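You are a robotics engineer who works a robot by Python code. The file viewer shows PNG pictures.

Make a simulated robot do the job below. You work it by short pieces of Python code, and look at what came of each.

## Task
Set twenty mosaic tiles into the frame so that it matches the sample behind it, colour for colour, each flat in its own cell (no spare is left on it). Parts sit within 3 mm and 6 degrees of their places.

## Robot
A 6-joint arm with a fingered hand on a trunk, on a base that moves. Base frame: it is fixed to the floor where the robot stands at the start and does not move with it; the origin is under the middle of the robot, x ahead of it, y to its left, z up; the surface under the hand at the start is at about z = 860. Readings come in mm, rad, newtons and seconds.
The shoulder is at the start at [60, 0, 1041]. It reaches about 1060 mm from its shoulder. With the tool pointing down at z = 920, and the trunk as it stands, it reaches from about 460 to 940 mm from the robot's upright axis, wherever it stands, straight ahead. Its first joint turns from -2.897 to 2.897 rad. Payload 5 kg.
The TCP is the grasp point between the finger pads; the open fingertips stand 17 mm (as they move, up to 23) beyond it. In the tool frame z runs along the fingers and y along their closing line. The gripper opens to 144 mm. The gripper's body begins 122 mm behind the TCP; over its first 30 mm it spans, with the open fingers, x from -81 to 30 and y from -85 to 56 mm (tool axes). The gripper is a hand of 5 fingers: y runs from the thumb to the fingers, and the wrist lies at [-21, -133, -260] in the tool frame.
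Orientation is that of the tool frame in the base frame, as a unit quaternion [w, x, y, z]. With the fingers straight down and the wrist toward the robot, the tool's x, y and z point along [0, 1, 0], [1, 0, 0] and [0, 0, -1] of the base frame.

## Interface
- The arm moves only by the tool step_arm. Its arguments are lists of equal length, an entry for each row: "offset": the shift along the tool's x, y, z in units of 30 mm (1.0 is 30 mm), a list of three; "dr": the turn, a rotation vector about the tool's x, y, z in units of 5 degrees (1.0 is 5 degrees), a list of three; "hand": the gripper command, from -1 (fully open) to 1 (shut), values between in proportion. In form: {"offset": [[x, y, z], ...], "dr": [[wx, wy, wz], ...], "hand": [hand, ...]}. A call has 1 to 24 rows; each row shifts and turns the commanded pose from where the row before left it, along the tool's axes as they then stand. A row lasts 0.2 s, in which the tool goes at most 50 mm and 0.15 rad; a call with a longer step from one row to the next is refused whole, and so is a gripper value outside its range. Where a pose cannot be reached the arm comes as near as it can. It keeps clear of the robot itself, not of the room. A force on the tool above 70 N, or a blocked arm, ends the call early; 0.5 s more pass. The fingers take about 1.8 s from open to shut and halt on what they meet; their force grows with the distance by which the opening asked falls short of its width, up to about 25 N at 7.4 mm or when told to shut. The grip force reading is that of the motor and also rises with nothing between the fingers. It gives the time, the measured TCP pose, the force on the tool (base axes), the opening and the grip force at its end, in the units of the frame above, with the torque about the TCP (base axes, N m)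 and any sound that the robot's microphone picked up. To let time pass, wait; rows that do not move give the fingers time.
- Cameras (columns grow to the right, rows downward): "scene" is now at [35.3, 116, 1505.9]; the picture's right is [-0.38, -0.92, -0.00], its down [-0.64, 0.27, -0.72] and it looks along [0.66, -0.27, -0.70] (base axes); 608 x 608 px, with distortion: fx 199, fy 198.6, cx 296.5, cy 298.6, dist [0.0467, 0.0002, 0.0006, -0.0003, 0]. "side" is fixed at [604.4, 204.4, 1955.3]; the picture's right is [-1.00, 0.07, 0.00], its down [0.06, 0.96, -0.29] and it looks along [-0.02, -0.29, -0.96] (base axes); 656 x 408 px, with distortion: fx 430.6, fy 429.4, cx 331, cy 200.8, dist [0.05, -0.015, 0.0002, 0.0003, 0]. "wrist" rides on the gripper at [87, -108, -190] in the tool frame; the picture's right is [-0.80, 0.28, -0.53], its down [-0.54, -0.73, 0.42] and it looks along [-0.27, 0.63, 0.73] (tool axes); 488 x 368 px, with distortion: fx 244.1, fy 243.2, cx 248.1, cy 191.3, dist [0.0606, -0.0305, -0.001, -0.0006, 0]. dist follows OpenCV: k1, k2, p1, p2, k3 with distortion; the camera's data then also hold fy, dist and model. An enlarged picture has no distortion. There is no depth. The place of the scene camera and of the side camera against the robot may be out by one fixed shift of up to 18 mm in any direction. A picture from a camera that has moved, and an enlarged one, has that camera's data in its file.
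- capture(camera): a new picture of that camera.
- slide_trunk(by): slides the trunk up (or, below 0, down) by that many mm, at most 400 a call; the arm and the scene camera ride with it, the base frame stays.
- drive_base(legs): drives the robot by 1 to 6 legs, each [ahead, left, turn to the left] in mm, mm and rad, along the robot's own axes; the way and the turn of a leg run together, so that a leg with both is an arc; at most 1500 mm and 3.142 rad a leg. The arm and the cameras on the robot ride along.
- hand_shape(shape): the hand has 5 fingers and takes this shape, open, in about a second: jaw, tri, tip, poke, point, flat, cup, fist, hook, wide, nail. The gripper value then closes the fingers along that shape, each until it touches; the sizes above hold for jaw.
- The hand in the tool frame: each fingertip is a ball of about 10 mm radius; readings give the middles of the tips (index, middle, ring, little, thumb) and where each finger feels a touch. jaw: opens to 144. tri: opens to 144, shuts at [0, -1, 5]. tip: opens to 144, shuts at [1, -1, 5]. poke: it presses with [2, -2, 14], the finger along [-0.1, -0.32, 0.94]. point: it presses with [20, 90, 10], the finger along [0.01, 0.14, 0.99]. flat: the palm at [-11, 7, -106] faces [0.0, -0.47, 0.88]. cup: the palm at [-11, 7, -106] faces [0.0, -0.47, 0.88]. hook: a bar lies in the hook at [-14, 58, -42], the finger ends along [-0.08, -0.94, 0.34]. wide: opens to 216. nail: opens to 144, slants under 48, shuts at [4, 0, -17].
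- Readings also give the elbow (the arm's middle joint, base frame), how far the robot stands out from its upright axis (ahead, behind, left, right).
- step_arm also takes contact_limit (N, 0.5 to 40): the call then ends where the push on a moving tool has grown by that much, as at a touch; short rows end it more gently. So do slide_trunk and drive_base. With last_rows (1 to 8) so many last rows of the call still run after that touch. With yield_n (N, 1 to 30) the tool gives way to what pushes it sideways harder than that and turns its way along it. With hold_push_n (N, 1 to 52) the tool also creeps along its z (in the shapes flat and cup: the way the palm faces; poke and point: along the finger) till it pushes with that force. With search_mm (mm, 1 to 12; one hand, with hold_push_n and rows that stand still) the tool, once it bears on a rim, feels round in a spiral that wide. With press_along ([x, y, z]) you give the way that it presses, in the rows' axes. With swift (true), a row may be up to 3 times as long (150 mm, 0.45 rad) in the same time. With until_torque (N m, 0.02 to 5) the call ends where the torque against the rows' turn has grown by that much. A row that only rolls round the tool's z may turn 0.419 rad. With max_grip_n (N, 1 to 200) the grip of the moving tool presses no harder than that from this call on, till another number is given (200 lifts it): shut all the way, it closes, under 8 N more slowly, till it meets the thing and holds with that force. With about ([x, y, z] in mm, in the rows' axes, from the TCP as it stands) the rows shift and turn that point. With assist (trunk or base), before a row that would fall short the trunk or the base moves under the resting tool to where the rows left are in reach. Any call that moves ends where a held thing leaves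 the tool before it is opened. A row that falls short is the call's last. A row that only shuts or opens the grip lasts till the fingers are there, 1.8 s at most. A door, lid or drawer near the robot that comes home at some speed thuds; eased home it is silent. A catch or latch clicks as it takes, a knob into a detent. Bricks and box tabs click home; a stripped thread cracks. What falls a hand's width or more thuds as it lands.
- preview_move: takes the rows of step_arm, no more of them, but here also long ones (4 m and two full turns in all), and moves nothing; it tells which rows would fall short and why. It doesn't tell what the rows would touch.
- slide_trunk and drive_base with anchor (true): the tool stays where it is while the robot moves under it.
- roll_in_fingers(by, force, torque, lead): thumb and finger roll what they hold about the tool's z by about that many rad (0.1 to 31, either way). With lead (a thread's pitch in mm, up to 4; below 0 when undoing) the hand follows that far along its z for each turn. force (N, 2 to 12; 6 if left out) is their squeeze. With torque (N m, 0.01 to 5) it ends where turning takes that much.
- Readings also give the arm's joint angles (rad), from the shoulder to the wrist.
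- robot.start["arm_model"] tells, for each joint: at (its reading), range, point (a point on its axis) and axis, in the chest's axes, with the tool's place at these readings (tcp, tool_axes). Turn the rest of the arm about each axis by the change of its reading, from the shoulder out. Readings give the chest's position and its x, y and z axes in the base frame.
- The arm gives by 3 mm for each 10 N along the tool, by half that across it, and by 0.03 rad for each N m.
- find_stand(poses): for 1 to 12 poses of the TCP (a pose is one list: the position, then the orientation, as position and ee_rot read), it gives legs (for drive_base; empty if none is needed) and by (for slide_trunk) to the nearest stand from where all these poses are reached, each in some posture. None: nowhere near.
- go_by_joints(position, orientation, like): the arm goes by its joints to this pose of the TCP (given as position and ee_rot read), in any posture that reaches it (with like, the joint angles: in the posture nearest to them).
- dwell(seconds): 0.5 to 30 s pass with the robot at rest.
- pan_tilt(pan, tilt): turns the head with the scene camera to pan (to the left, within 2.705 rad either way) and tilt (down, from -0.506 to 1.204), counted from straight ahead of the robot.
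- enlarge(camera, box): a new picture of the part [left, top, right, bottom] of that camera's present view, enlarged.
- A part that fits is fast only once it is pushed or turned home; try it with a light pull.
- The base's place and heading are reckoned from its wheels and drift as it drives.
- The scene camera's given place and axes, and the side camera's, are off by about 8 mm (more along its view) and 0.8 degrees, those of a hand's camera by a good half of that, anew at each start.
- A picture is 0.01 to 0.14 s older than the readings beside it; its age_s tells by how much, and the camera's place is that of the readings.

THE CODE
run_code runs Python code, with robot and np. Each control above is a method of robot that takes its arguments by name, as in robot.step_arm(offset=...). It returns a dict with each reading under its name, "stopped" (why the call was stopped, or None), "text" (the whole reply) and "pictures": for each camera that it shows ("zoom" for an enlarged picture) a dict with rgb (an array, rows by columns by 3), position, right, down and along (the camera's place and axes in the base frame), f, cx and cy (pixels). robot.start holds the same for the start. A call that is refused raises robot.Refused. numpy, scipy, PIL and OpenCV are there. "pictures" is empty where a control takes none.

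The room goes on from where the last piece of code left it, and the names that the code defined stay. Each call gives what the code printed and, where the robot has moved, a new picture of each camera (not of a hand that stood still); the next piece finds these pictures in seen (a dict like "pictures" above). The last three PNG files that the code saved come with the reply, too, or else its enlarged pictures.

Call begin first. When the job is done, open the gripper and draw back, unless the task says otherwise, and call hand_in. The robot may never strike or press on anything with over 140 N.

Request:
begin()

```text
The code runs in /workdir/runs/start0.
clock: 0.0
position: [431.1, -352.1, 1123.4]
ee_rot: [0.0, 0.707, 0.707, 0.0]
force: [1.0, -0.7, 0.2]
torque: [0.0, 0.0, 0.01]
finger_gap: 143.8
finger_force: 0.0
shape: jaw
fingertips: [[8.8, 81.9, 5.1], [-15.2, 82.2, 6.2], [-38.8, 82.9, -0.4], [-61.1, 80.4, -25.6], [0.1, -83.0, 2.8]]
joint angles: [1.002, -0.026, 0.0, 1.719, 0.215, 1.344, -1.55]
elbow: [76.5, -23.9, 1397.6]
trunk travel left (down, up): [-450.0, 140.0]
robot x, y, heading: [-1.2, 3.8, -0.006]
stands out: [539.0, 319.0, 319.0, 441.0]
chest position: [-0.2, -1.0, 1040.9]
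chest axes: [[1.0, 0.0, -0.0003], [0.0, 1.0, 0.0005], [0.0003, -0.0005, 1.0]]
head pan, tilt: [-0.391, 0.768]
at 0 s; pictures: scene, wrist, side
```

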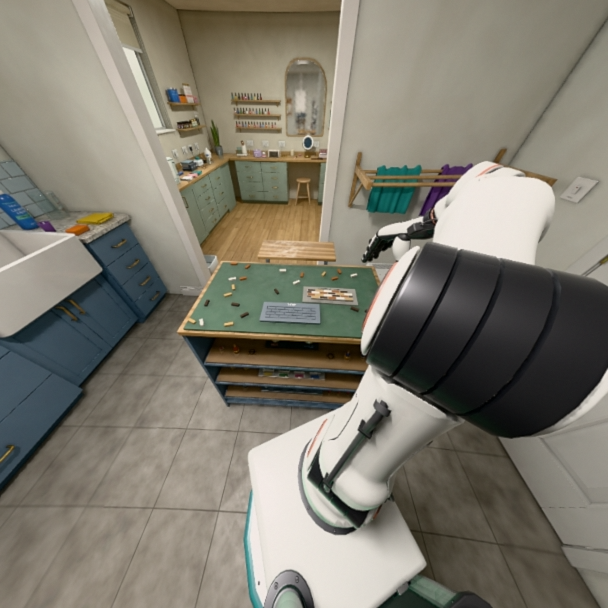

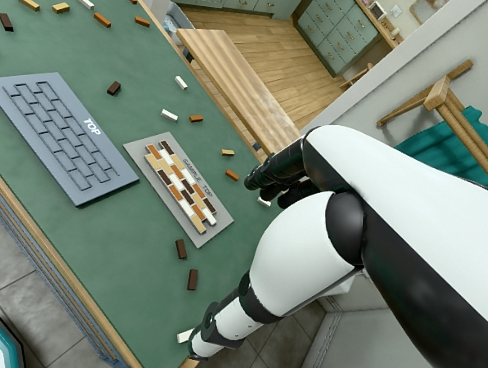

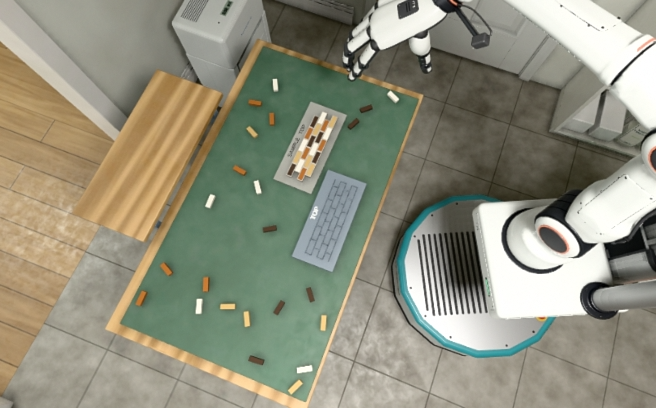

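```python
print(robot.start.keys())
print(robot.start['arm_model'])
for k,v in robot.start['pictures'].items():
    print(k,{a:b for a,b in v.items() if a!='rgb'})
from PIL import Image
r=robot.enlarge(camera='side',box=[260,90,380,200]); Image.fromarray(r['pictures']['zoom']['rgb']).save('a.png'); print(r['pictures']['zoom']['rgb'].shape,{a:b for a,b in r['pictures']['zoom'].items() if a!='rgb'})
r=robot.enlarge(camera='side',box=[270,160,390,280]); Image.fromarray(r['pictures']['zoom']['rgb']).save('b.png')
r=robot.enlarge(camera='wrist',box=[120,125,240,255]); Image.fromarray(r['pictures']['zoom']['rgb']).save('c.png')
print(r['text'])
```

```text
dict_keys(['stopped', 'text', 'clock', 'position', 'ee_rot', 'force', 'torque', 'finger_gap', 'finger_force', 'shape', 'fingertips', 'joint angles', 'elbow', 'trunk travel left (down, up)', 'robot x, y, heading', 'stands out', 'chest position', 'chest axes', 'head pan, tilt', 'pictures', 'arm_model'])
{'at': [1.00269, -0.02566, 0.0, 1.71863, 0.2138, 1.3439, -1.54985], 'range': [[-2.86234, 2.86234], [-1.46608, 2.05949], [0.0, 0.0], [0.03491, 2.56563], [-2.86234, 2.86234], [-2.86234, 2.86234], [-3.00197, 3.00197]], 'point': [[59.7, 0.4, -171.4], [59.7, 0.5, 0.3], [58.2, 2.8, 106.3], [75.7, -24.7, 354.9], [148.4, -138.5, 377.8], [297.4, -372.0, 344.0], [339.5, -372.0, 288.1]], 'axis': [[0.0003, -0.0005, -1.0], [0.8429, 0.538, 0.0], [0.0, 0.0, 0.0], [0.8429, 0.538, 0.0], [0.5341, -0.8367, -0.1213], [0.9924, 0.018, 0.1217], [0.602, -0.0005, -0.7985]], 'slides': [False, False, False, False, False, False, False], 'tcp': [430.8, -350.8, 83.8], 'tool_axes': [[0.0001, 1.0, -0.0006], [1.0, -0.0001, 0.0002], [0.0002, -0.0006, -1.0]]}
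scene {'position': array([  35.3,  116. , 1505.9]), 'right': array([-3.816e-01, -9.243e-01, -3.000e-04]), 'down': array([-0.6425,  0.2655, -0.7188]), 'along': array([ 0.6645, -0.2741, -0.6952]), 'f': 199.0, 'cx': 296.5, 'cy': 298.6, 'fy': 198.6, 'dist': array([ 0.0467,  0.0002,  0.0006, -0.0003,  0.    ]), 'model': 'radial', 'age_s': 0.031}
wrist {'position': array([ 323.1, -265.6, 1314.3]), 'right': array([ 0.2847, -0.7962,  0.5338]), 'down': array([-0.7262, -0.5426, -0.4221]), 'along': array([ 0.6256, -0.2675, -0.7328]), 'f': 244.1, 'cx': 248.1, 'cy': 191.3, 'fy': 243.2, 'dist': array([ 0.0606, -0.0305, -0.001 , -0.0006,  0.    ]), 'model': 'radial', 'age_s': 0.039}
side {'position': array([ 604.4,  204.4, 1955.3]), 'right': array([-0.9978,  0.0662,  0.    ]), 'down': array([ 0.0634,  0.9557, -0.2874]), 'along': array([-0.019 , -0.2867, -0.9578]), 'f': 430.6, 'cx': 331.0, 'cy': 200.8, 'fy': 429.4, 'dist': array([ 0.05  , -0.015 ,  0.0002,  0.0003,  0.    ]), 'model': 'radial', 'age_s': 0.02}
(412, 656, 3) {'position': array([ 604.4,  204.4, 1955.3]), 'right': array([-0.9978,  0.0662,  0.    ]), 'down': array([ 0.0634,  0.9557, -0.2874]), 'along': array([-0.019 , -0.2867, -0.9578]), 'f': 1611.5, 'cx': 369.1, 'cy': 414.5, 'age_s': 0.02}
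2.87 times; it has an f, cx and cy of its own
at 0 s; pictures: a.png, b.png, c.png
```

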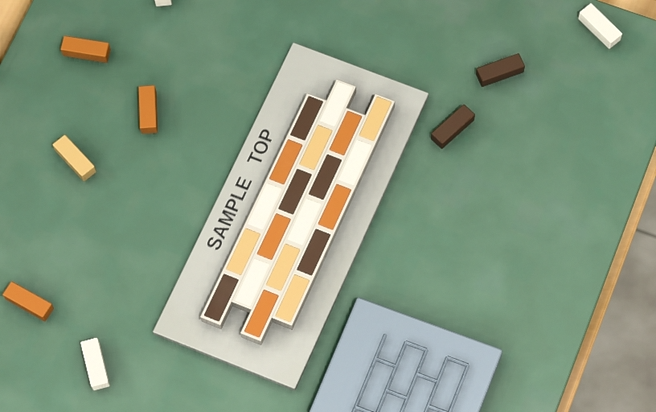

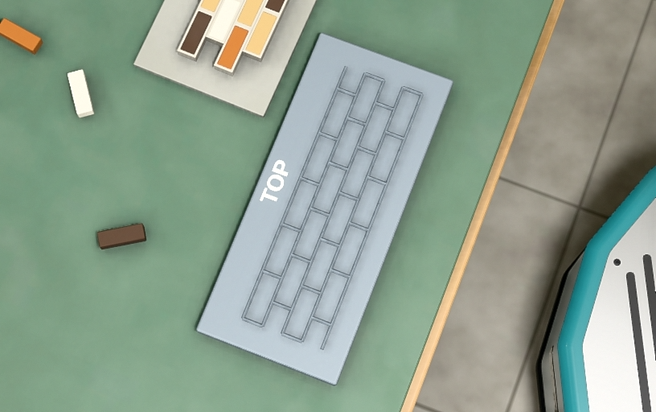

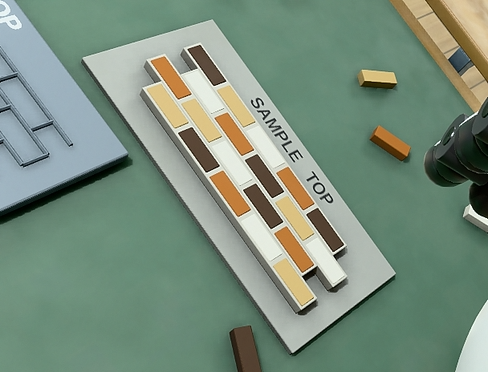

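```python
import cv2, pickle
def zoom(cam,box,name=None):
    r=robot.enlarge(camera=cam,box=[int(b) for b in box]); p=r['pictures']['zoom']
    if name: Image.fromarray(p['rgb']).save(name)
    return p
z1=zoom('side',[285,165,375,235],'a.png')
z2=zoom('side',[280,210,370,280],'b.png')
z3=zoom('side',[110,230,350,408],'c.png')
for z in (z1,z2,z3): print(z['rgb'].shape,z['f'],z['cx'],z['cy'])
```

```text
(412, 656, 3) 2524.3 333.8 210.4
(412, 656, 3) 2527.2 363.1 -54.0
(412, 656, 3) 1003.8 560.4 -67.5
at 0 s; pictures: a.png, b.png, c.png
```

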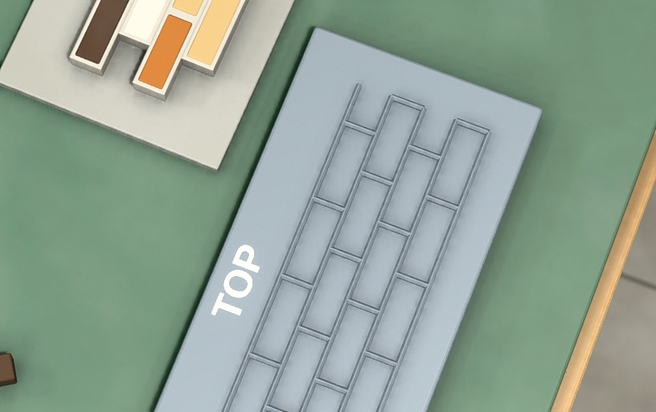

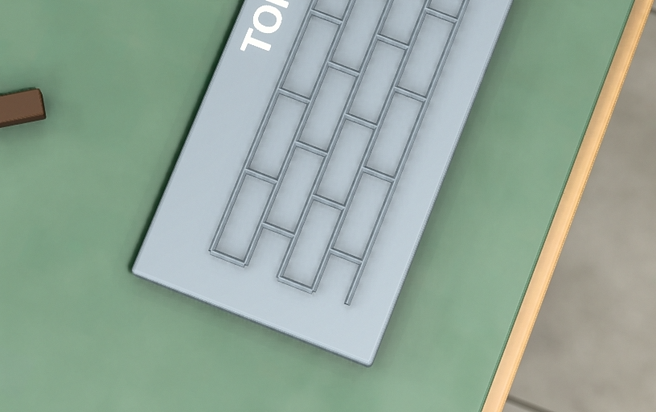

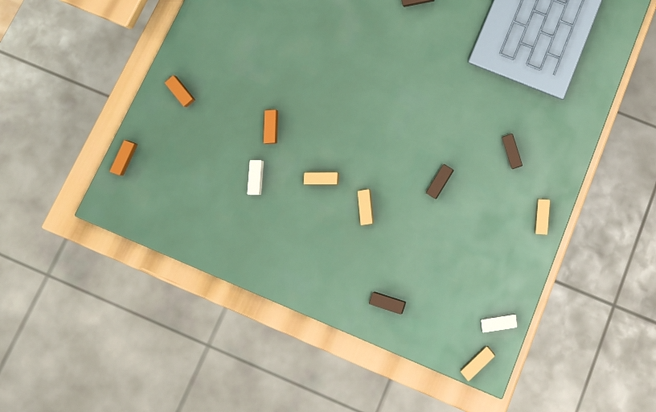

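```python
import time
from scipy.spatial.transform import Rotation as Rot
def q2R(q): return Rot.from_quat([q[1],q[2],q[3],q[0]]).as_matrix()
def R2q(R):
    q=Rot.from_matrix(R).as_quat(); return [float(q[3]),float(q[0]),float(q[1]),float(q[2])]
def camR(p): 
    R=np.array([p['right'],p['down'],p['along']]).T
    u,s,vt=np.linalg.svd(R); return u@vt
def proj(p,X):
    X=np.atleast_2d(X).astype(float); c=(X-p['position'])@camR(p)
    x=c[:,0]/c[:,2]; y=c[:,1]/c[:,2]
    if 'dist' in p:
        k1,k2,p1,p2,k3=p['dist']; r2=x*x+y*y; g=1+k1*r2+k2*r2**2+k3*r2**3
        x,y=x*g+2*p1*x*y+p2*(r2+2*x*x), y*g+p1*(r2+2*y*y)+2*p2*x*y
    return np.stack([p['f']*x+p['cx'],p.get('fy',p['f'])*y+p['cy']],1)
def rays(p,uv):
    uv=np.atleast_2d(uv).astype(float)
    K=np.array([[p['f'],0,p['cx']],[0,p.get('fy',p['f']),p['cy']],[0,0,1]])
    n=cv2.undistortPoints(uv.reshape(-1,1,2),K,np.array(p.get('dist',np.zeros(5)))).reshape(-1,2)
    return np.c_[n,np.ones(len(n))]@camR(p).T
def back(p,uv,z):
    d=rays(p,uv); t=(z-p['position'][2])/d[:,2]
    return p['position']+d*t[:,None]
def ortho(p,c,ang,w,h,res,z):
    # picture up = direction ang, picture right = ang-90deg
    up=np.array([np.cos(ang),np.sin(ang)]); rt=np.array([np.sin(ang),-np.cos(ang)])
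    W,H=int(w/res),int(h/res)
    jj,ii=np.meshgrid(np.arange(W),np.arange(H))
    P=np.array(c[:2])+((jj-W/2)*res)[...,None]*rt+((H/2-ii)*res)[...,None]*up
    uv=proj(p,np.c_[P.reshape(-1,2),np.full(W*H,z)]).reshape(H,W,2).astype(np.float32)
    return cv2.remap(p['rgb'],uv[...,0],uv[...,1],cv2.INTER_CUBIC)
side=robot.start['pictures']['side']
T0={'W':[(275,85),(392,96),(257,187),(210,201),(199,306),(305,369)],'O':[(254,102),(271,119),(239,170),(166,269),(141,298),(205,284)],'Y':[(252,131),(227,306),(246,318),(323,322),(295,386)],'B':[(366,108),(353,123),(269,229),(310,294),(279,307),(256,360)]}
for k,v in T0.items(): 
    P=back(side,v,868); print(k,np.round(P[:,:2]).tolist(),np.round(np.hypot(P[:,0],P[:,1])))
print('table',back(side,[(260,41),(423,96),(306,410),(106,329)],860).round())
print('frame',back(side,[(329,170),(366,183),(332,271),(293,255)],864).round())
print('sample',back(side,[(311,101),(347,114),(311,193),(274,179)],864).round())
print(back(z1,[(317,28),(542,111)],864),back(z2,[(371,364),(132,269)],864))
print('row1 outer', back(z1,[(346,124)],864),back(z2,[(212,250)],864), 'row4', back(z1,[(490,129)],864),back(z2,[(363,257)],864))
print(back(z3,[(304,172),(338,172),(338,184),(304,184)],870))
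```

```text
W [[719.0, -477.0], [390.0, -420.0], [777.0, -172.0], [900.0, -142.0], [922.0, 126.0], [671.0, 287.0]] [863. 573. 795. 911. 930. 730.]
O [[780.0, -427.0], [734.0, -370.0], [824.0, -224.0], [1006.0, 30.0], [1063.0, 96.0], [909.0, 74.0]] [ 889.  822.  854. 1006. 1067.  912.]
Y [[787.0, -337.0], [854.0, 131.0], [808.0, 162.0], [623.0, 184.0], [696.0, 321.0]] [856. 864. 824. 649. 766.]
B [[467.0, -387.0], [507.0, -343.0], [748.0, -56.0], [651.0, 116.0], [728.0, 142.0], [785.0, 259.0]] [606. 612. 750. 661. 741. 827.]
table [[ 760. -632.  860.]
 [ 300. -418.  860.]
 [ 673.  374.  860.]
 [1144.  162.  860.]]
frame [[ 582. -210.  864.]
 [ 486. -166.  864.]
 [ 592.   63.  864.]
 [ 689.   15.  864.]]
sample [[ 620. -422.  864.]
 [ 521. -374.  864.]
 [ 634. -147.  864.]
 [ 731. -194.  864.]]
[[ 584.6550996  -210.47828852  864.        ]
 [ 484.71211045 -163.30183118  864.        ]] [[591.75905987  64.96063099 864.        ]
 [692.5500692   17.15544323 864.        ]]
row1 outer [[ 574.4624367 -162.9787589  864.       ]] [[657.48334844  11.15066294 864.        ]] row4 [[ 509.13862738 -156.2358469   864.        ]] [[592.12514144  18.56019058 864.        ]]
[[869.79110036 124.43877026 870.        ]
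 [834.05395473 126.80957724 870.        ]
 [834.08665994 139.10916561 870.        ]
 [869.70458932 136.74627119 870.        ]]
at 0 s; pictures: none, as the robot has not moved
```

```python
S={}
def upd(r):
    S.update({k:v for k,v in r.items() if k not in('pictures',)}); return r
def show(r=None):
    r=r or S
    print({k:r.get(k) for k in ['stopped','position','ee_rot','force','finger_gap','finger_force']}, 'tips',r['fingertips'][0],r['fingertips'][-1])
r=upd(robot.hand_shape(shape='nail')); print(r['text'])
HAND=-1
def grip(v,n=1,**kw):
    global HAND
    HAND=float(v)
    return upd(robot.step_arm(offset=[[0,0,0]]*n,dr=[[0,0,0]]*n,hand=[HAND]*n,**kw))
for v in [0,0.2,0.33,0.45,0.55,0.65,0.75,0.83,0.9,1.0]:
    r=grip(v,2); print(v,r['finger_gap'],r['finger_force'],r['fingertips'])
print(r['text'])
r=grip(0.7,2)
zoom('wrist',[170,130,350,310],'a.png')
```

```text
clock: 0.9
position: [430.9, -352.1, 1123.6]
ee_rot: [0.0, 0.708, 0.706, 0.0]
force: [-0.2, 0.6, 0.1]
torque: [0.0, -0.04, -0.01]
finger_gap: 140.0
finger_force: 0.1
shape: nail
fingertips: [[1.3, 76.1, 6.0], [-12.9, -4.7, -60.1], [-36.4, -9.7, -75.1], [-52.1, -14.0, -78.9], [0.1, -83.0, 2.8]]
joint angles: [1.002, -0.026, 0.0, 1.719, 0.215, 1.342, -1.548]
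elbow: [76.5, -23.9, 1397.6]
trunk travel left (down, up): [-450.0, 140.0]
robot x, y, heading: [-1.2, 3.8, -0.006]
stands out: [521.0, 319.0, 319.0, 441.0]
chest position: [-0.2, -1.0, 1040.9]
chest axes: [[1.0, 0.0, -0.0003], [0.0, 1.0, 0.0005], [0.0003, -0.0005, 1.0]]
head pan, tilt: [-0.391, 0.768]
0 72.0 0.1 [[-0.4, 44.2, 5.9], [-13.0, -5.4, -66.7], [-35.5, -9.4, -78.2], [-51.5, -12.0, -88.0], [-0.3, -46.0, 3.8]]
0.2 55.4 0.1 [[0.7, 39.4, -7.4], [-13.0, -5.4, -66.7], [-35.5, -9.4, -78.2], [-51.5, -12.0, -88.0], [-0.7, -40.1, -9.1]]
0.33 45.6 0.1 [[1.8, 34.2, -16.5], [-12.3, -5.6, -67.2], [-35.5, -9.4, -78.2], [-51.5, -12.0, -88.0], [2.6, -35.4, -17.8]]
0.45 38.8 0.1 [[2.4, 30.1, -15.6], [-12.1, -6.0, -66.9], [-35.5, -9.4, -78.2], [-51.5, -12.0, -88.0], [3.1, -31.0, -18.4]]
0.55 30.2 0.0 [[2.7, 25.5, -16.5], [-11.7, -5.7, -68.4], [-35.5, -9.4, -78.2], [-51.3, -11.7, -88.4], [2.8, -25.0, -18.4]]
0.65 24.9 0.0 [[2.5, 21.7, -15.8], [-12.5, -5.9, -67.1], [-35.5, -9.4, -78.2], [-52.3, -11.6, -88.2], [3.0, -22.8, -18.2]]
0.75 17.3 0.0 [[3.2, 19.5, -16.0], [-12.5, -5.9, -67.1], [-35.5, -9.4, -78.2], [-52.3, -11.6, -88.2], [3.2, -20.7, -18.1]]
0.83 12.7 0.1 [[4.2, 16.6, -17.0], [-12.7, -4.8, -67.1], [-35.5, -9.4, -78.2], [-51.8, -11.9, -87.8], [2.9, -17.0, -17.9]]
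0.9 7.4 0.1 [[5.4, 14.0, -16.2], [-12.7, -4.8, -67.1], [-35.5, -9.4, -78.2], [-51.5, -11.6, -88.1], [2.7, -14.0, -17.9]]
1.0 0.0 25.2 [[5.6, 6.9, -17.7], [-11.5, -5.0, -73.9], [-35.7, -9.9, -83.6], [-51.0, -10.5, -93.7], [2.4, -7.3, -19.2]]
clock: 12.8
position: [431.1, -352.1, 1123.4]
ee_rot: [0.0, 0.707, 0.707, 0.0]
force: [0.0, 0.1, -0.3]
mean force: [0.24, -0.1, -0.15]
torque: [-0.04, 0.01, 0.01]
finger_gap: 0.0
finger_force: 25.2
shape: nail
fingertips: [[5.6, 6.9, -17.7], [-11.5, -5.0, -73.9], [-35.7, -9.9, -83.6], [-51.0, -10.5, -93.7], [2.4, -7.3, -19.2]]
joint angles: [1.004, -0.026, 0.0, 1.719, 0.215, 1.344, -1.55]
elbow: [76.5, -23.9, 1397.6]
joints allow a turn about the tool's z of: [2.967, -1.047]
trunk travel left (down, up): [-450.0, 140.0]
robot x, y, heading: [-1.2, 3.8, -0.006]
stands out: [502.0, 319.0, 319.0, 441.0]
chest position: [-0.2, -1.0, 1040.9]
chest axes: [[1.0, 0.0, -0.0003], [0.0, 1.0, 0.0005], [0.0003, -0.0005, 1.0]]
head pan, tilt: [-0.391, 0.768]
at 14 s; pictures: scene, wrist, side, a.png
```

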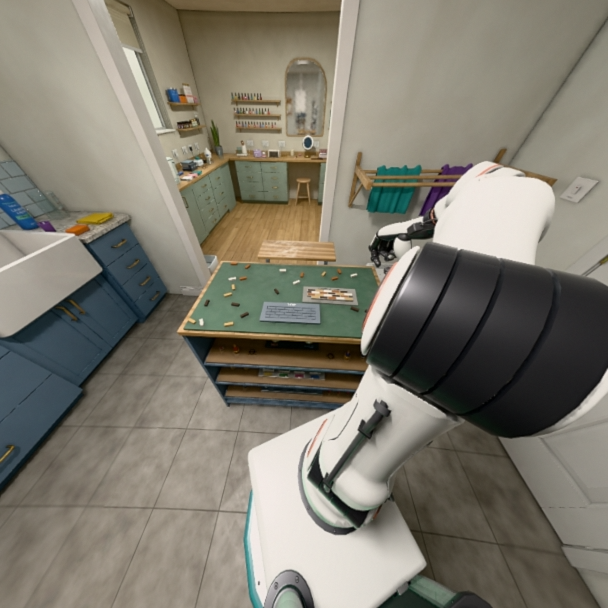

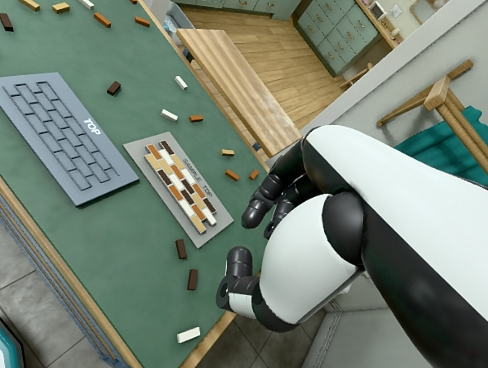

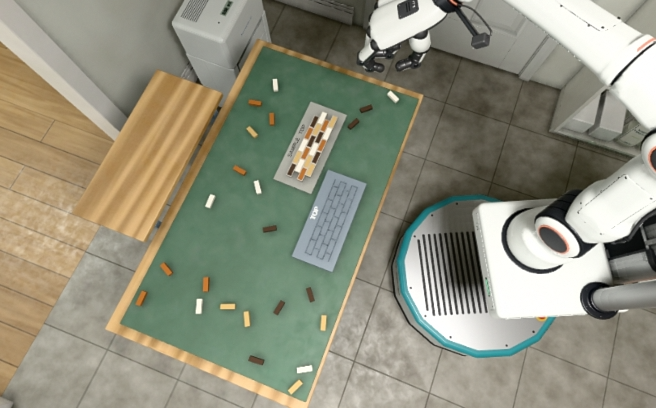

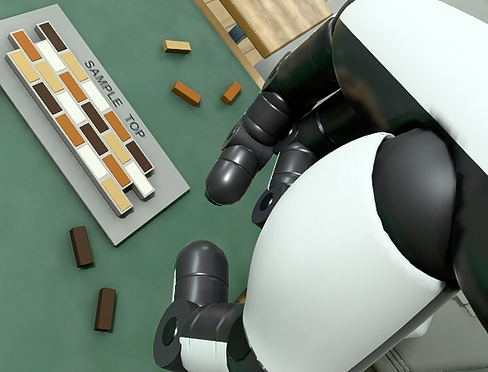

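```python
zoom('wrist',[205,195,295,285],'a.png')
zoom('side',[350,10,450,90],'b.png')
r=upd(robot.hand_shape(shape='tip'))
for v in [0,0.33,0.45,0.55,0.65,0.75,0.83,0.9,1.0]:
    r=grip(v,2); print(v,r['finger_gap'],r['finger_force'],r['fingertips'])
r=grip(0.8,2)
zoom('wrist',[190,180,310,300],'c.png')
```

```text
0 70.4 0.1 [[0.2, 45.7, 5.1], [-11.9, -5.2, -66.7], [-34.8, -10.2, -79.0], [-51.8, -11.5, -88.1], [0.2, -47.2, 4.1]]
0.33 48.9 0.1 [[-0.1, 34.0, 5.5], [-11.8, -5.3, -67.2], [-35.0, -9.9, -78.5], [-52.7, -12.0, -87.3], [0.4, -34.5, 3.9]]
0.45 40.0 0.1 [[0.9, 28.6, 5.7], [-11.5, -4.7, -66.7], [-35.0, -10.3, -79.3], [-51.2, -12.8, -88.0], [-0.2, -30.8, 4.8]]
0.55 31.4 0.0 [[0.7, 26.2, 6.5], [-11.5, -4.7, -66.7], [-35.0, -10.3, -79.3], [-51.8, -11.7, -88.3], [-0.7, -26.9, 4.2]]
0.65 25.3 0.0 [[-0.1, 22.6, 5.9], [-11.8, -5.7, -67.2], [-35.0, -9.9, -77.9], [-51.8, -11.7, -88.3], [-0.4, -22.8, 3.9]]
0.75 16.5 0.3 [[1.4, 19.0, 5.8], [-11.9, -5.5, -67.1], [-34.9, -9.8, -79.7], [-50.8, -12.0, -88.3], [0.1, -19.6, 4.9]]
0.83 13.8 0.1 [[2.4, 15.1, 4.5], [-12.7, -4.2, -66.6], [-34.9, -9.8, -79.7], [-52.2, -12.0, -87.7], [0.4, -17.7, 4.1]]
0.9 7.4 0.1 [[1.7, 13.2, 5.8], [-12.2, -4.9, -68.6], [-34.9, -9.8, -79.7], [-52.2, -12.0, -87.7], [0.8, -13.4, 4.4]]
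1.0 0.0 25.1 [[4.8, 6.9, 6.0], [-12.0, -6.3, -73.7], [-34.6, -9.7, -83.7], [-50.8, -9.7, -92.8], [1.7, -7.5, 2.5]]
at 29 s; pictures: scene, wrist, side, a.png, b.png, c.png
```

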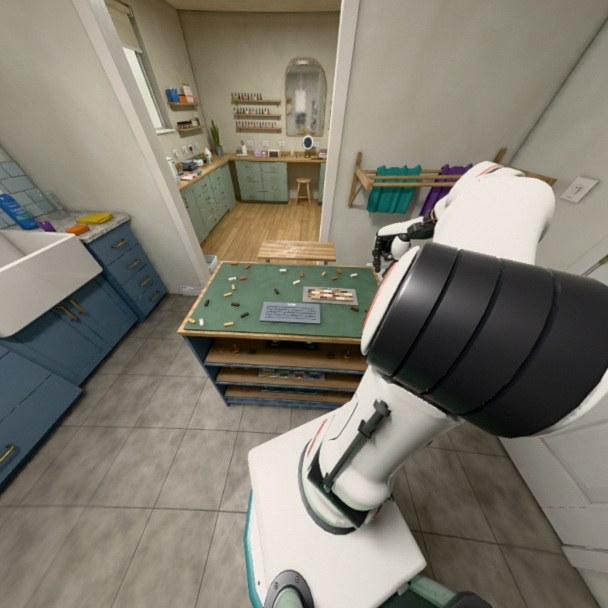

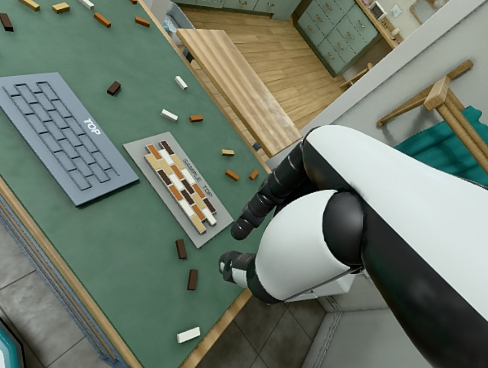

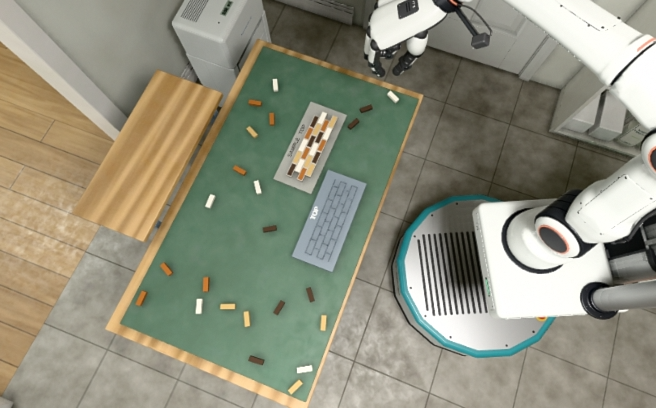

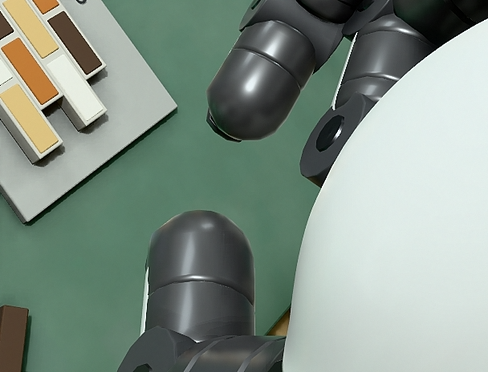

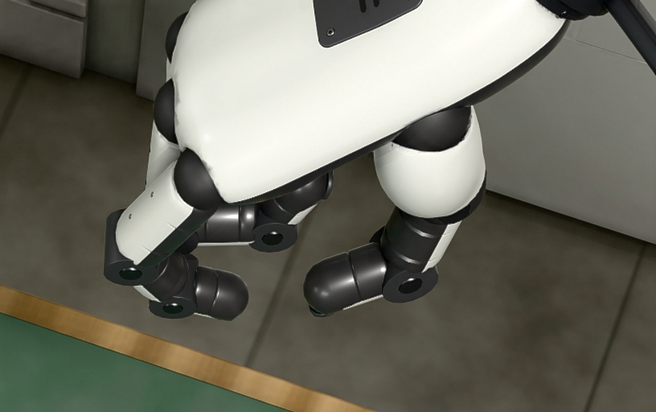

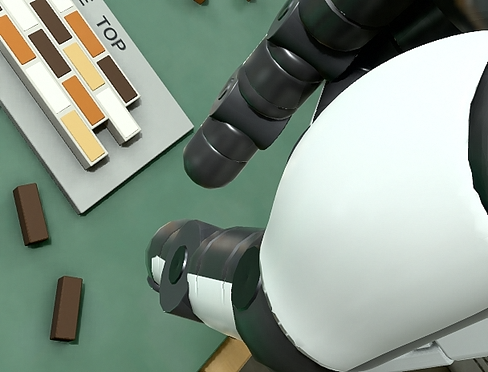

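```python
def Rdown(yaw):
    # tool y along heading yaw, z down
    y=np.array([np.cos(yaw),np.sin(yaw),0]); z=np.array([0,0,-1.]); return np.array([np.cross(y,z),y,z]).T
def cur(): return np.array(S['position'],float), q2R(S['ee_rot'])
def rows_to(p0,R0,p1,R1,step=45,rstep=0.13,nmin=1):
    rv=Rot.from_matrix(R0.T@R1).as_rotvec(); d=np.array(p1,float)-p0
    n=max(nmin,int(np.ceil(np.linalg.norm(d)/step)),int(np.ceil(np.linalg.norm(rv)/rstep)))
    off=[];dr=[];R=R0.copy()
    for i in range(n):
        off.append((R.T@d/n/30).tolist()); dr.append((rv/n/np.radians(5)).tolist()); R=R@Rot.from_rotvec(rv/n).as_matrix()
    return off,dr
def prev(p,R,n=8):
    p0,R0=cur(); off,dr=rows_to(p0,R0,p,R,1e4,10,n)
    return robot.preview_move(offset=off,dr=dr,hand=[HAND]*len(off))
YF=-0.442
r=prev([588,-73,900],Rdown(YF)); print(r)
for yaw in [-2.5,-2,-1.5,-1,0.5,1,1.5,2]:
    print(yaw,prev([588,-73,900],Rdown(yaw))['text'])
```

```text
{'stopped': None, 'text': 'every row is in reach\nfingertips at the last pose, as now bent (base frame): [[604.0, -79.0, 895.0], [579.0, -81.0, 968.0], [564.0, -101.0, 979.0], [556.0, -114.0, 989.0], [572.0, -65.0, 897.0]]', 'every row is in reach': '', 'fingertips at the last pose, as now bent (base frame)': [[604.0, -79.0, 895.0], [579.0, -81.0, 968.0], [564.0, -101.0, 979.0], [556.0, -114.0, 989.0], [572.0, -65.0, 897.0]], 'pictures': {}}
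-2.5 every row is in reach
fingertips at the last pose, as now bent (base frame): [[575.0, -83.0, 895.0], [585.0, -60.0, 968.0], [574.0, -37.0, 979.0], [566.0, -25.0, 989.0], [602.0, -61.0, 897.0]]
-2 every row is in reach
fingertips at the last pose, as now bent (base frame): [[582.0, -88.0, 895.0], [579.0, -63.0, 968.0], [559.0, -48.0, 979.0], [546.0, -41.0, 989.0], [596.0, -56.0, 897.0]]
-1.5 every row is in reach
fingertips at the last pose, as now bent (base frame): [[590.0, -89.0, 895.0], [576.0, -68.0, 968.0], [552.0, -65.0, 979.0], [536.0, -65.0, 989.0], [587.0, -54.0, 897.0]]
-1 every row is in reach
fingertips at the last pose, as now bent (base frame): [[598.0, -86.0, 895.0], [575.0, -75.0, 968.0], [552.0, -83.0, 979.0], [539.0, -91.0, 989.0], [578.0, -57.0, 897.0]]
0.5 every row is in reach
fingertips at the last pose, as now bent (base frame): [[602.0, -63.0, 895.0], [589.0, -85.0, 968.0], [596.0, -109.0, 979.0], [603.0, -122.0, 989.0], [572.0, -81.0, 897.0]]
1 every row is in reach
fingertips at the last pose, as now bent (base frame): [[596.0, -57.0, 895.0], [595.0, -83.0, 968.0], [613.0, -100.0, 979.0], [625.0, -109.0, 989.0], [578.0, -87.0, 897.0]]
1.5 every row is in reach
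fingertips at the last pose, as now bent (base frame): [[588.0, -55.0, 895.0], [600.0, -78.0, 968.0], [623.0, -85.0, 979.0], [638.0, -87.0, 989.0], [587.0, -90.0, 897.0]]
2 every row is in reach
fingertips at the last pose, as now bent (base frame): [[580.0, -57.0, 895.0], [601.0, -72.0, 968.0], [625.0, -66.0, 979.0], [639.0, -61.0, 989.0], [596.0, -89.0, 897.0]]
at 29 s; pictures: scene, wrist, side
```

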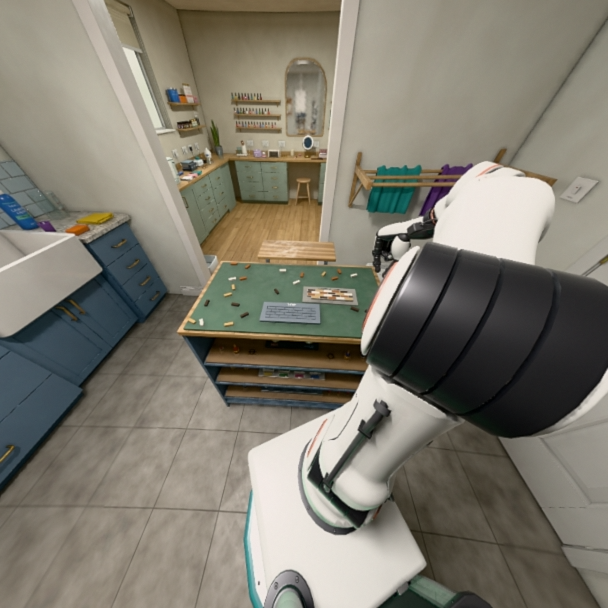

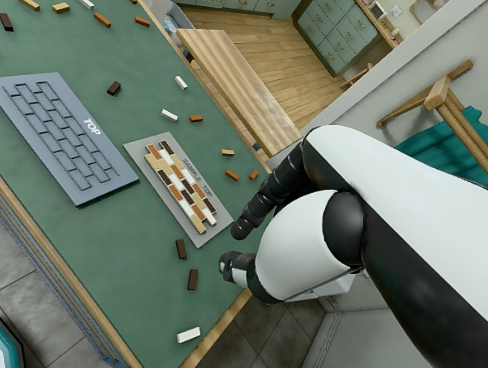

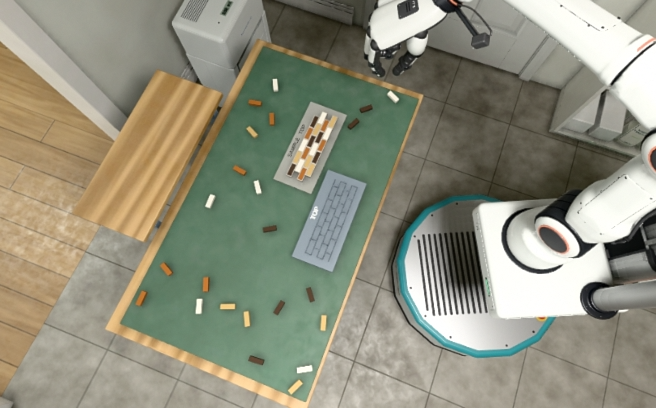

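```python
def err(p,R):
    p0,R0=cur(); return np.array(p)-p0, Rot.from_matrix(R@R0.T).as_rotvec()
def move(p,R,step=40,rstep=0.12,nmin=1,**kw):
    p0,R0=cur(); off,dr=rows_to(p0,R0,p,R,step,rstep,nmin)
    for i in range(0,len(off),24):
        r=upd(robot.step_arm(offset=off[i:i+24],dr=dr[i:i+24],hand=[HAND]*len(off[i:i+24]),**kw))
        if r['stopped']: print('STOPPED',r['stopped']); break
    return r
r=upd(robot.hand_shape(shape='nail')); grip(0.65,2)
r=move([560,-200,1020],Rdown(YF)); print(err([560,-200,1020],Rdown(YF)))
r=move([560,-140,940],Rdown(YF)); print(err([560,-140,940],Rdown(YF)))
print(r['text']); print(r['pictures'].keys())
for i in range(3):
    r=grip(HAND,1); print(r['position'],r['ee_rot'])
zoom('wrist',[40,60,280,300],'a.png')
```

```text
(array([-1.6, -1.3,  2.4]), array([ 1.06968077e-03, -1.68960961e-03, -6.08893558e-05]))
(array([ 2.6, -0.8, -3.4]), array([ 1.06968077e-03, -1.68960961e-03, -6.08893558e-05]))
clock: 35.7
position: [557.4, -139.2, 943.4]
ee_rot: [0.0, 0.845, 0.535, -0.001]
force: [0.0, 0.0, 0.0]
torque: [0.01, -0.03, 0.01]
finger_gap: 24.8
finger_force: 0.1
shape: nail
fingertips: [[4.0, 23.4, -15.8], [-11.7, -5.1, -66.1], [-35.2, -9.8, -77.8], [-50.9, -12.1, -88.5], [3.6, -24.1, -17.6]]
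joint angles: [0.265, -0.061, 0.0, 2.211, -0.408, 0.426, 0.316]
elbow: [76.0, -4.6, 1396.7]
joints allow a turn about the tool's z of: [0.0, 0.0]
trunk travel left (down, up): [-450.0, 140.0]
robot x, y, heading: [-1.2, 3.8, -0.006]
stands out: [639.0, 319.0, 319.0, 319.0]
chest position: [0.6, 0.0, 1040.1]
chest axes: [[1.0, -0.0001, -0.0006], [0.0001, 1.0, -0.0001], [0.0006, 0.0001, 1.0]]
head pan, tilt: [-0.391, 0.768]
dict_keys([])
[557.5, -139.2, 943.5] [-0.001, 0.846, 0.534, 0.0]
[557.5, -139.3, 943.7] [-0.001, 0.846, 0.534, 0.0]
[557.6, -139.3, 943.7] [-0.001, 0.846, 0.534, 0.0]
at 37 s; pictures: scene, wrist, side, a.png
```

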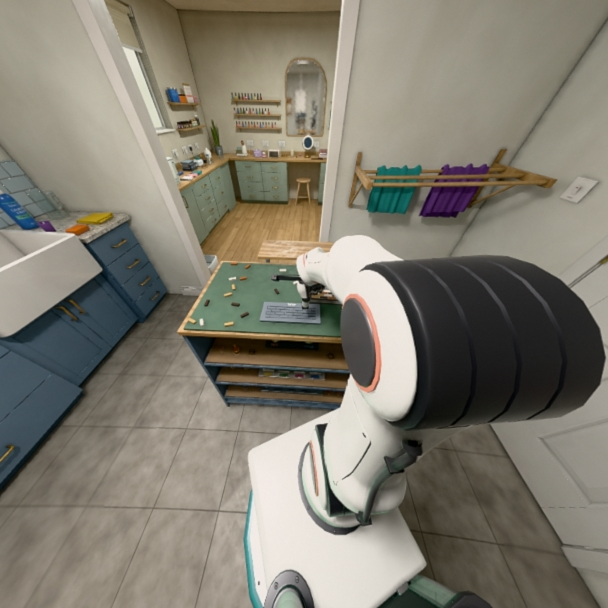

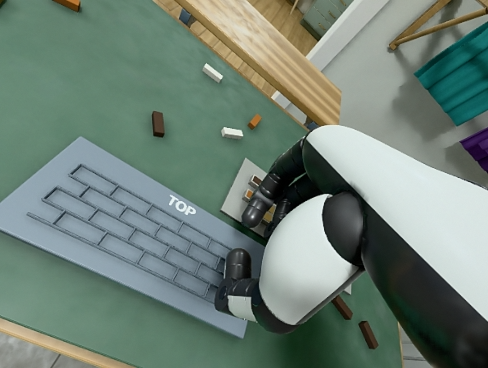

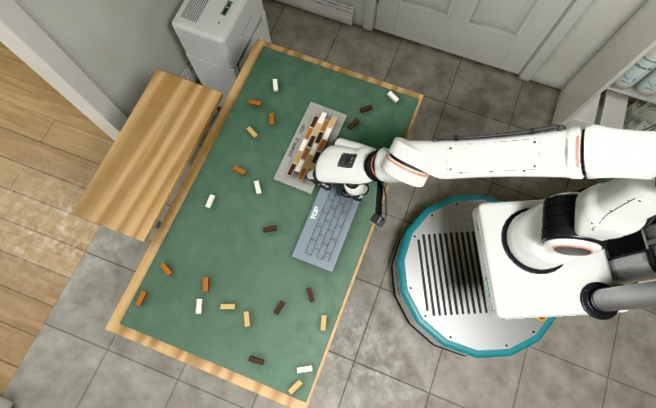

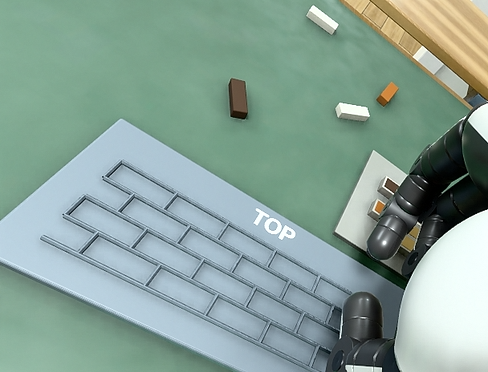

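```python
def rel(d,rv=(0,0,0),n=1,extra=0,**kw):
    p0,R0=cur(); R1=Rot.from_rotvec(rv).as_matrix()@R0
    off,dr=rows_to(p0,R0,p0+np.array(d,float),R1,45,0.13,n)
    off+= [[0,0,0]]*extra; dr+=[[0,0,0]]*extra
    return upd(robot.step_arm(offset=off,dr=dr,hand=[HAND]*len(off),**kw))
for d in [(1,0,0),(1,0,0),(0.5,0,0),(-0.5,0,0),(-1,0,0),(-1,0,0),(0,1,0),(0,1,0),(0,-1,0),(0,-1,0),(0,0,-1),(0,0,-1),(0,0,1),(0,0,1),(10,0,0),(-10,0,0),(0,10,0),(0,-10,0),(0,0,-10),(0,0,10)]:
    p0,_=cur(); r=rel(d); print(d,(cur()[0]-p0).round(1),r['position'],r['ee_rot'],r['clock'],r['chest position'])
```

```text
(1, 0, 0) [ 2.4  0.2 -0.9] [560.0, -139.1, 942.8] [-0.001, 0.846, 0.534, 0.0] 37.2 [0.6, 0.0, 1040.1]
(1, 0, 0) [-0.5 -0.7  2.1] [559.5, -139.8, 944.9] [-0.001, 0.846, 0.534, 0.0] 37.5 [0.6, 0.0, 1040.1]
(0.5, 0, 0) [ 1.8 -1.  -0.1] [561.3, -140.8, 944.8] [-0.001, 0.846, 0.534, 0.0] 38.0 [0.7, 0.0, 1040.1]
(-0.5, 0, 0) [-1.3 -0.1 -1.2] [560.0, -140.9, 943.6] [-0.001, 0.846, 0.534, 0.0] 38.4 [0.6, 0.0, 1040.1]
(-1, 0, 0) [ 0.7 -1.2 -0.7] [560.7, -142.1, 942.9] [-0.001, 0.846, 0.534, 0.0] 39.0 [0.6, 0.0, 1040.1]
(-1, 0, 0) [-3.1  1.   0.6] [557.6, -141.1, 943.5] [-0.001, 0.846, 0.534, 0.0] 39.5 [0.6, 0.0, 1040.1]
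(0, 1, 0) [ 1.5  1.8 -0.3] [559.1, -139.3, 943.2] [-0.001, 0.846, 0.534, 0.0] 40.0 [0.6, 0.0, 1040.1]
(0, 1, 0) [-1.2  0.2  0.5] [557.9, -139.1, 943.7] [-0.001, 0.846, 0.534, 0.0] 40.4 [0.6, 0.0, 1040.0]
(0, -1, 0) [ 0.8 -0.6  0.3] [558.7, -139.7, 944.0] [-0.001, 0.846, 0.534, 0.0] 40.9 [0.6, 0.0, 1040.1]
(0, -1, 0) [ 0.6 -1.9 -0.7] [559.3, -141.6, 943.3] [-0.001, 0.846, 0.534, 0.0] 41.4 [0.6, 0.0, 1040.1]
(0, 0, -1) [-1.  -1.2 -0.9] [558.3, -142.8, 942.4] [-0.001, 0.846, 0.534, 0.0] 41.9 [0.6, 0.0, 1040.0]
(0, 0, -1) [ 0.2  1.3 -0.9] [558.5, -141.5, 941.5] [-0.001, 0.846, 0.534, 0.0] 42.6 [0.6, 0.0, 1040.1]
(0, 0, 1) [-0.2 -0.2  1.6] [558.3, -141.7, 943.1] [-0.001, 0.846, 0.534, 0.0] 43.2 [0.6, 0.0, 1040.1]
(0, 0, 1) [ 0.1 -1.   0.4] [558.4, -142.7, 943.5] [-0.001, 0.846, 0.534, 0.0] 43.8 [0.6, 0.0, 1040.1]
(10, 0, 0) [10.5  1.1  0.5] [568.9, -141.6, 944.0] [-0.001, 0.846, 0.534, -0.001] 44.5 [0.7, 0.0, 1040.1]
(-10, 0, 0) [-10.4   0.   -0.7] [558.5, -141.6, 943.3] [0.0, 0.846, 0.534, 0.001] 45.1 [0.6, 0.0, 1040.0]
(0, 10, 0) [-1.5  9.9  0.9] [557.0, -131.7, 944.2] [0.0, 0.846, 0.534, 0.0] 45.7 [0.6, 0.0, 1040.1]
(0, -10, 0) [-1.1 -8.9  0. ] [555.9, -140.6, 944.2] [-0.001, 0.846, 0.534, 0.0] 46.4 [0.6, 0.0, 1040.1]
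(0, 0, -10) [  1.7   0.  -11.1] [557.6, -140.6, 933.1] [-0.001, 0.846, 0.534, 0.0] 47.0 [0.6, 0.0, 1040.1]
(0, 0, 10) [ 1.1 -0.5  8.9] [558.7, -141.1, 942.0] [0.0, 0.846, 0.534, 0.0] 47.5 [0.6, 0.0, 1040.0]
at 48 s; pictures: scene, wrist, side
```

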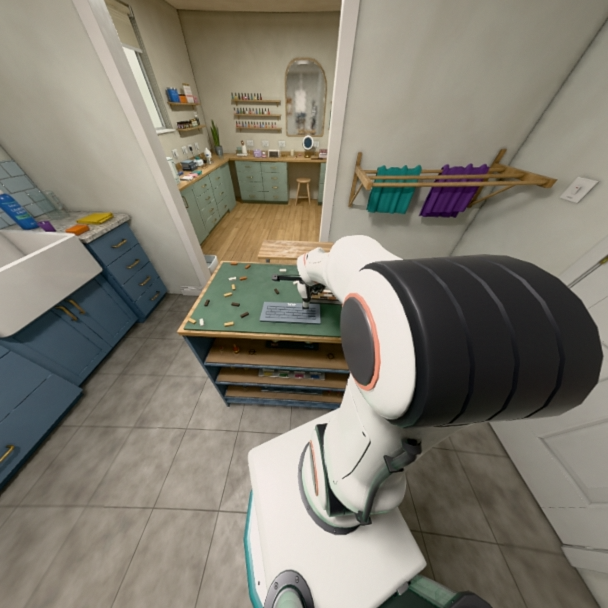

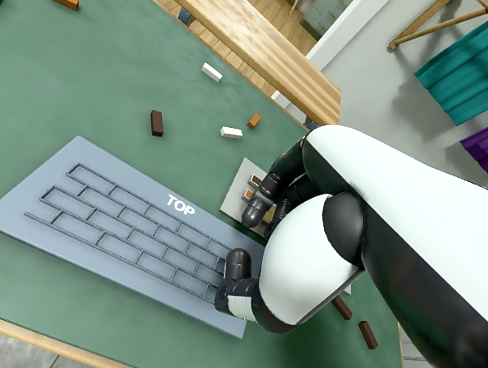

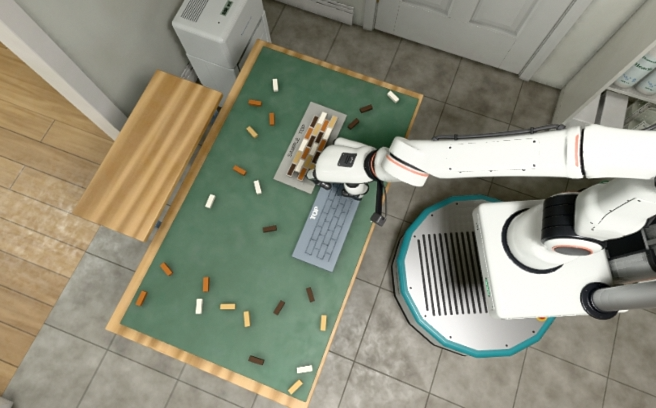

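```python
def gray(im): return cv2.cvtColor(im,cv2.COLOR_RGB2GRAY).astype(np.float32)
ref=None
for i,d in enumerate([None,None,(0,0,0),(0.01,0,0),(-0.01,0,0),(0.1,0,0),(-0.1,0,0),(0.3,0,0),(-0.3,0,0),(1,0,0),(-1,0,0),(0,1,0),(0,-1,0),(0,0,0),(0,0,0)]):
    if d is not None: rel(d,extra=2)
    p=zoom('wrist',[130,180,210,240])
    if ref is None: ref=p; X=back(p,[(244,184)],864); p0=cur()[0]
    a=gray(ref['rgb'])[100:270,140:350]; res=cv2.matchTemplate(gray(p['rgb']),a,cv2.TM_CCOEFF_NORMED); _,mx,_,loc=cv2.minMaxLoc(res)
    def sub(res,loc):
        x,y=loc; f=lambda a,b,c:0.5*(a-c)/(a-2*b+c)
        return np.array([x+f(res[y,x-1],res[y,x],res[y,x+1]),y+f(res[y-1,x],res[y,x],res[y+1,x])])
    sh=sub(res,loc)-[140,100]
    print(d,(cur()[0]-p0).round(1),(p['position']-ref['position']).round(1),'seen',sh.round(1),'pred',(proj(p,X)[0]-[244,184]).round(1),round(mx,3),p['f'],p['cx'],p['cy'])
```

```text
None [0. 0. 0.] [0. 0. 0.] seen [ 0. -0.] pred [-0. -0.] 1.0 1515.5 723.6 70.0
None [0. 0. 0.] [0. 0. 0.] seen [ 0. -0.] pred [-0. -0.] 0.998 1515.5 723.6 70.0
(0, 0, 0) [ 0.1  0.  -0.2] [ 0.1 -0.1 -0.2] seen [ 0.7 -0. ] pred [ 0.2 -0.6] 0.991 1515.5 723.6 70.0
(0.01, 0, 0) [ 0.   0.  -0.2] [ 0.1 -0.1 -0.2] seen [ 0.8 -0.1] pred [ 0.2 -0.6] 0.989 1515.5 723.6 70.0
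(-0.01, 0, 0) [ 0.   0.  -0.2] [ 0.1 -0.1 -0.2] seen [ 0.8 -0.1] pred [ 0.2 -0.6] 0.99 1515.5 723.6 70.0
(0.1, 0, 0) [ 0.   0.  -0.2] [ 0.1 -0.1 -0.2] seen [ 0.8 -0.1] pred [ 0.2 -0.6] 0.99 1515.5 723.6 70.0
(-0.1, 0, 0) [ 0.   0.  -0.2] [ 0.1 -0.1 -0.2] seen [ 0.7 -0. ] pred [ 0.2 -0.6] 0.99 1515.5 723.6 70.0
(0.3, 0, 0) [-0.1 -0.1  1.5] [ 0.  -2.2 -0.3] seen [-4.8  1.6] pred [-14.4  -2. ] 0.983 1515.5 723.6 70.0
(-0.3, 0, 0) [-1.8  0.8  1. ] [ 1.  -1.3 -0.1] seen [-3.   0.2] pred [-8.   2.8] 0.994 1515.5 723.6 70.0
(1, 0, 0) [2.1 0.4 0.5] [ 2.1 -1.7 -0.8] seen [-4.2  7.4] pred [-11.2   8.1] 0.976 1515.5 723.6 70.0
(-1, 0, 0) [ 0.  -0.1  2.4] [ 0.5 -0.7  0.3] seen [-5.3  3.9] pred [-7.2  3.1] 0.983 1515.5 723.6 70.0
(0, 1, 0) [0.  0.3 0.9] [ 1.2 -0.8 -1.6] seen [-1.   0.1] pred [-2.4 -0.1] 0.995 1515.5 723.6 70.0
(0, -1, 0) [0.  0.3 0.9] [ 1.3 -0.8 -1.5] seen [-1.1  1. ] pred [-2.5  0.7] 0.996 1515.5 723.6 70.0
(0, 0, 0) [0.  0.3 0.9] [ 1.3 -0.8 -1.6] seen [-1.1  0.9] pred [-2.4  0.5] 0.995 1515.5 723.6 70.0
(0, 0, 0) [0.  0.3 0.9] [ 1.3 -0.8 -1.6] seen [-1.1  0.9] pred [-2.4  0.5] 0.995 1515.5 723.6 70.0
at 57 s; pictures: scene, wrist, side, 100_zoom.png, 102_zoom.png, 104_zoom.png
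```

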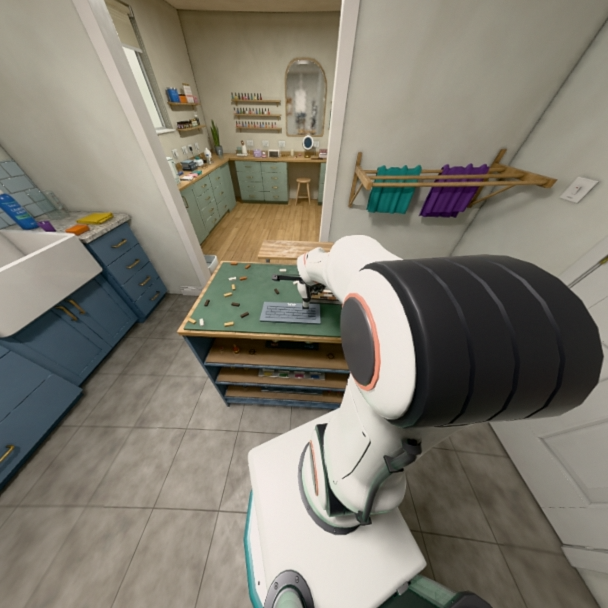

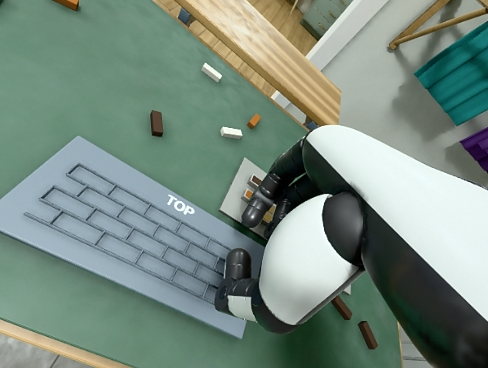

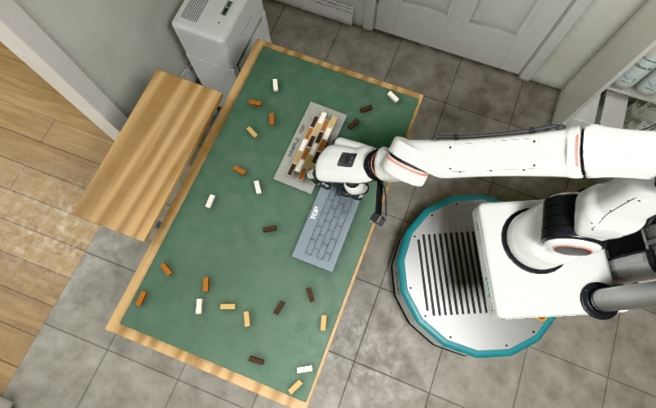

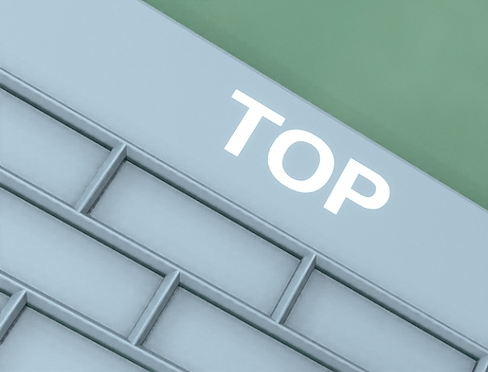

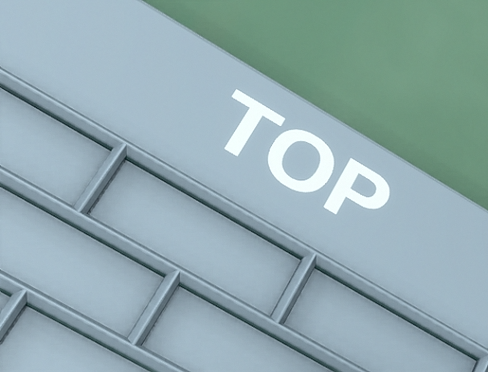

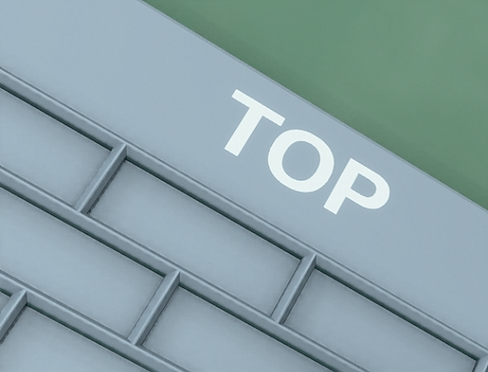

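```python
def zat(cam,X,w=80,name=None,p=None):
    p=p or cap(cam)
    uv=proj(p,X)[0]; H,W=p['rgb'].shape[:2]; h=w*H/W
    l=np.clip(uv[0]-w/2,0,W-w); t=np.clip(uv[1]-h/2,0,H-h)
    return zoom(cam,[round(l),round(t),round(l+w),round(t+h)],name)
def cap(cam):
    r=robot.capture(camera=cam); return r['pictures'][cam]
move([590,-80,900],Rdown(YF)); grip(HAND,2); show()
t=time.time(); p=cap('wrist'); print(time.time()-t)
t=time.time(); a=zat('wrist',[640,20,864],80,'a.png',p); print(time.time()-t)
b=zat('wrist',[748,-56,864],60,'b.png',p)
c=zat('wrist',[600,20,864],80,'c.png',p)
print(a['f'],b['f'])
```

```text
{'stopped': None, 'position': [592.1, -77.4, 902.3], 'ee_rot': [-0.001, 0.845, 0.535, 0.0], 'force': [0.0, -0.4, -0.3], 'finger_gap': 24.8, 'finger_force': 0.1} tips [4.0, 23.4, -15.8] [3.6, -24.1, -17.6]
0.6440730094909668
0.46465492248535156
1495.2 1999.4
at 58 s; pictures: scene, wrist, side, a.png, b.png, c.png
```

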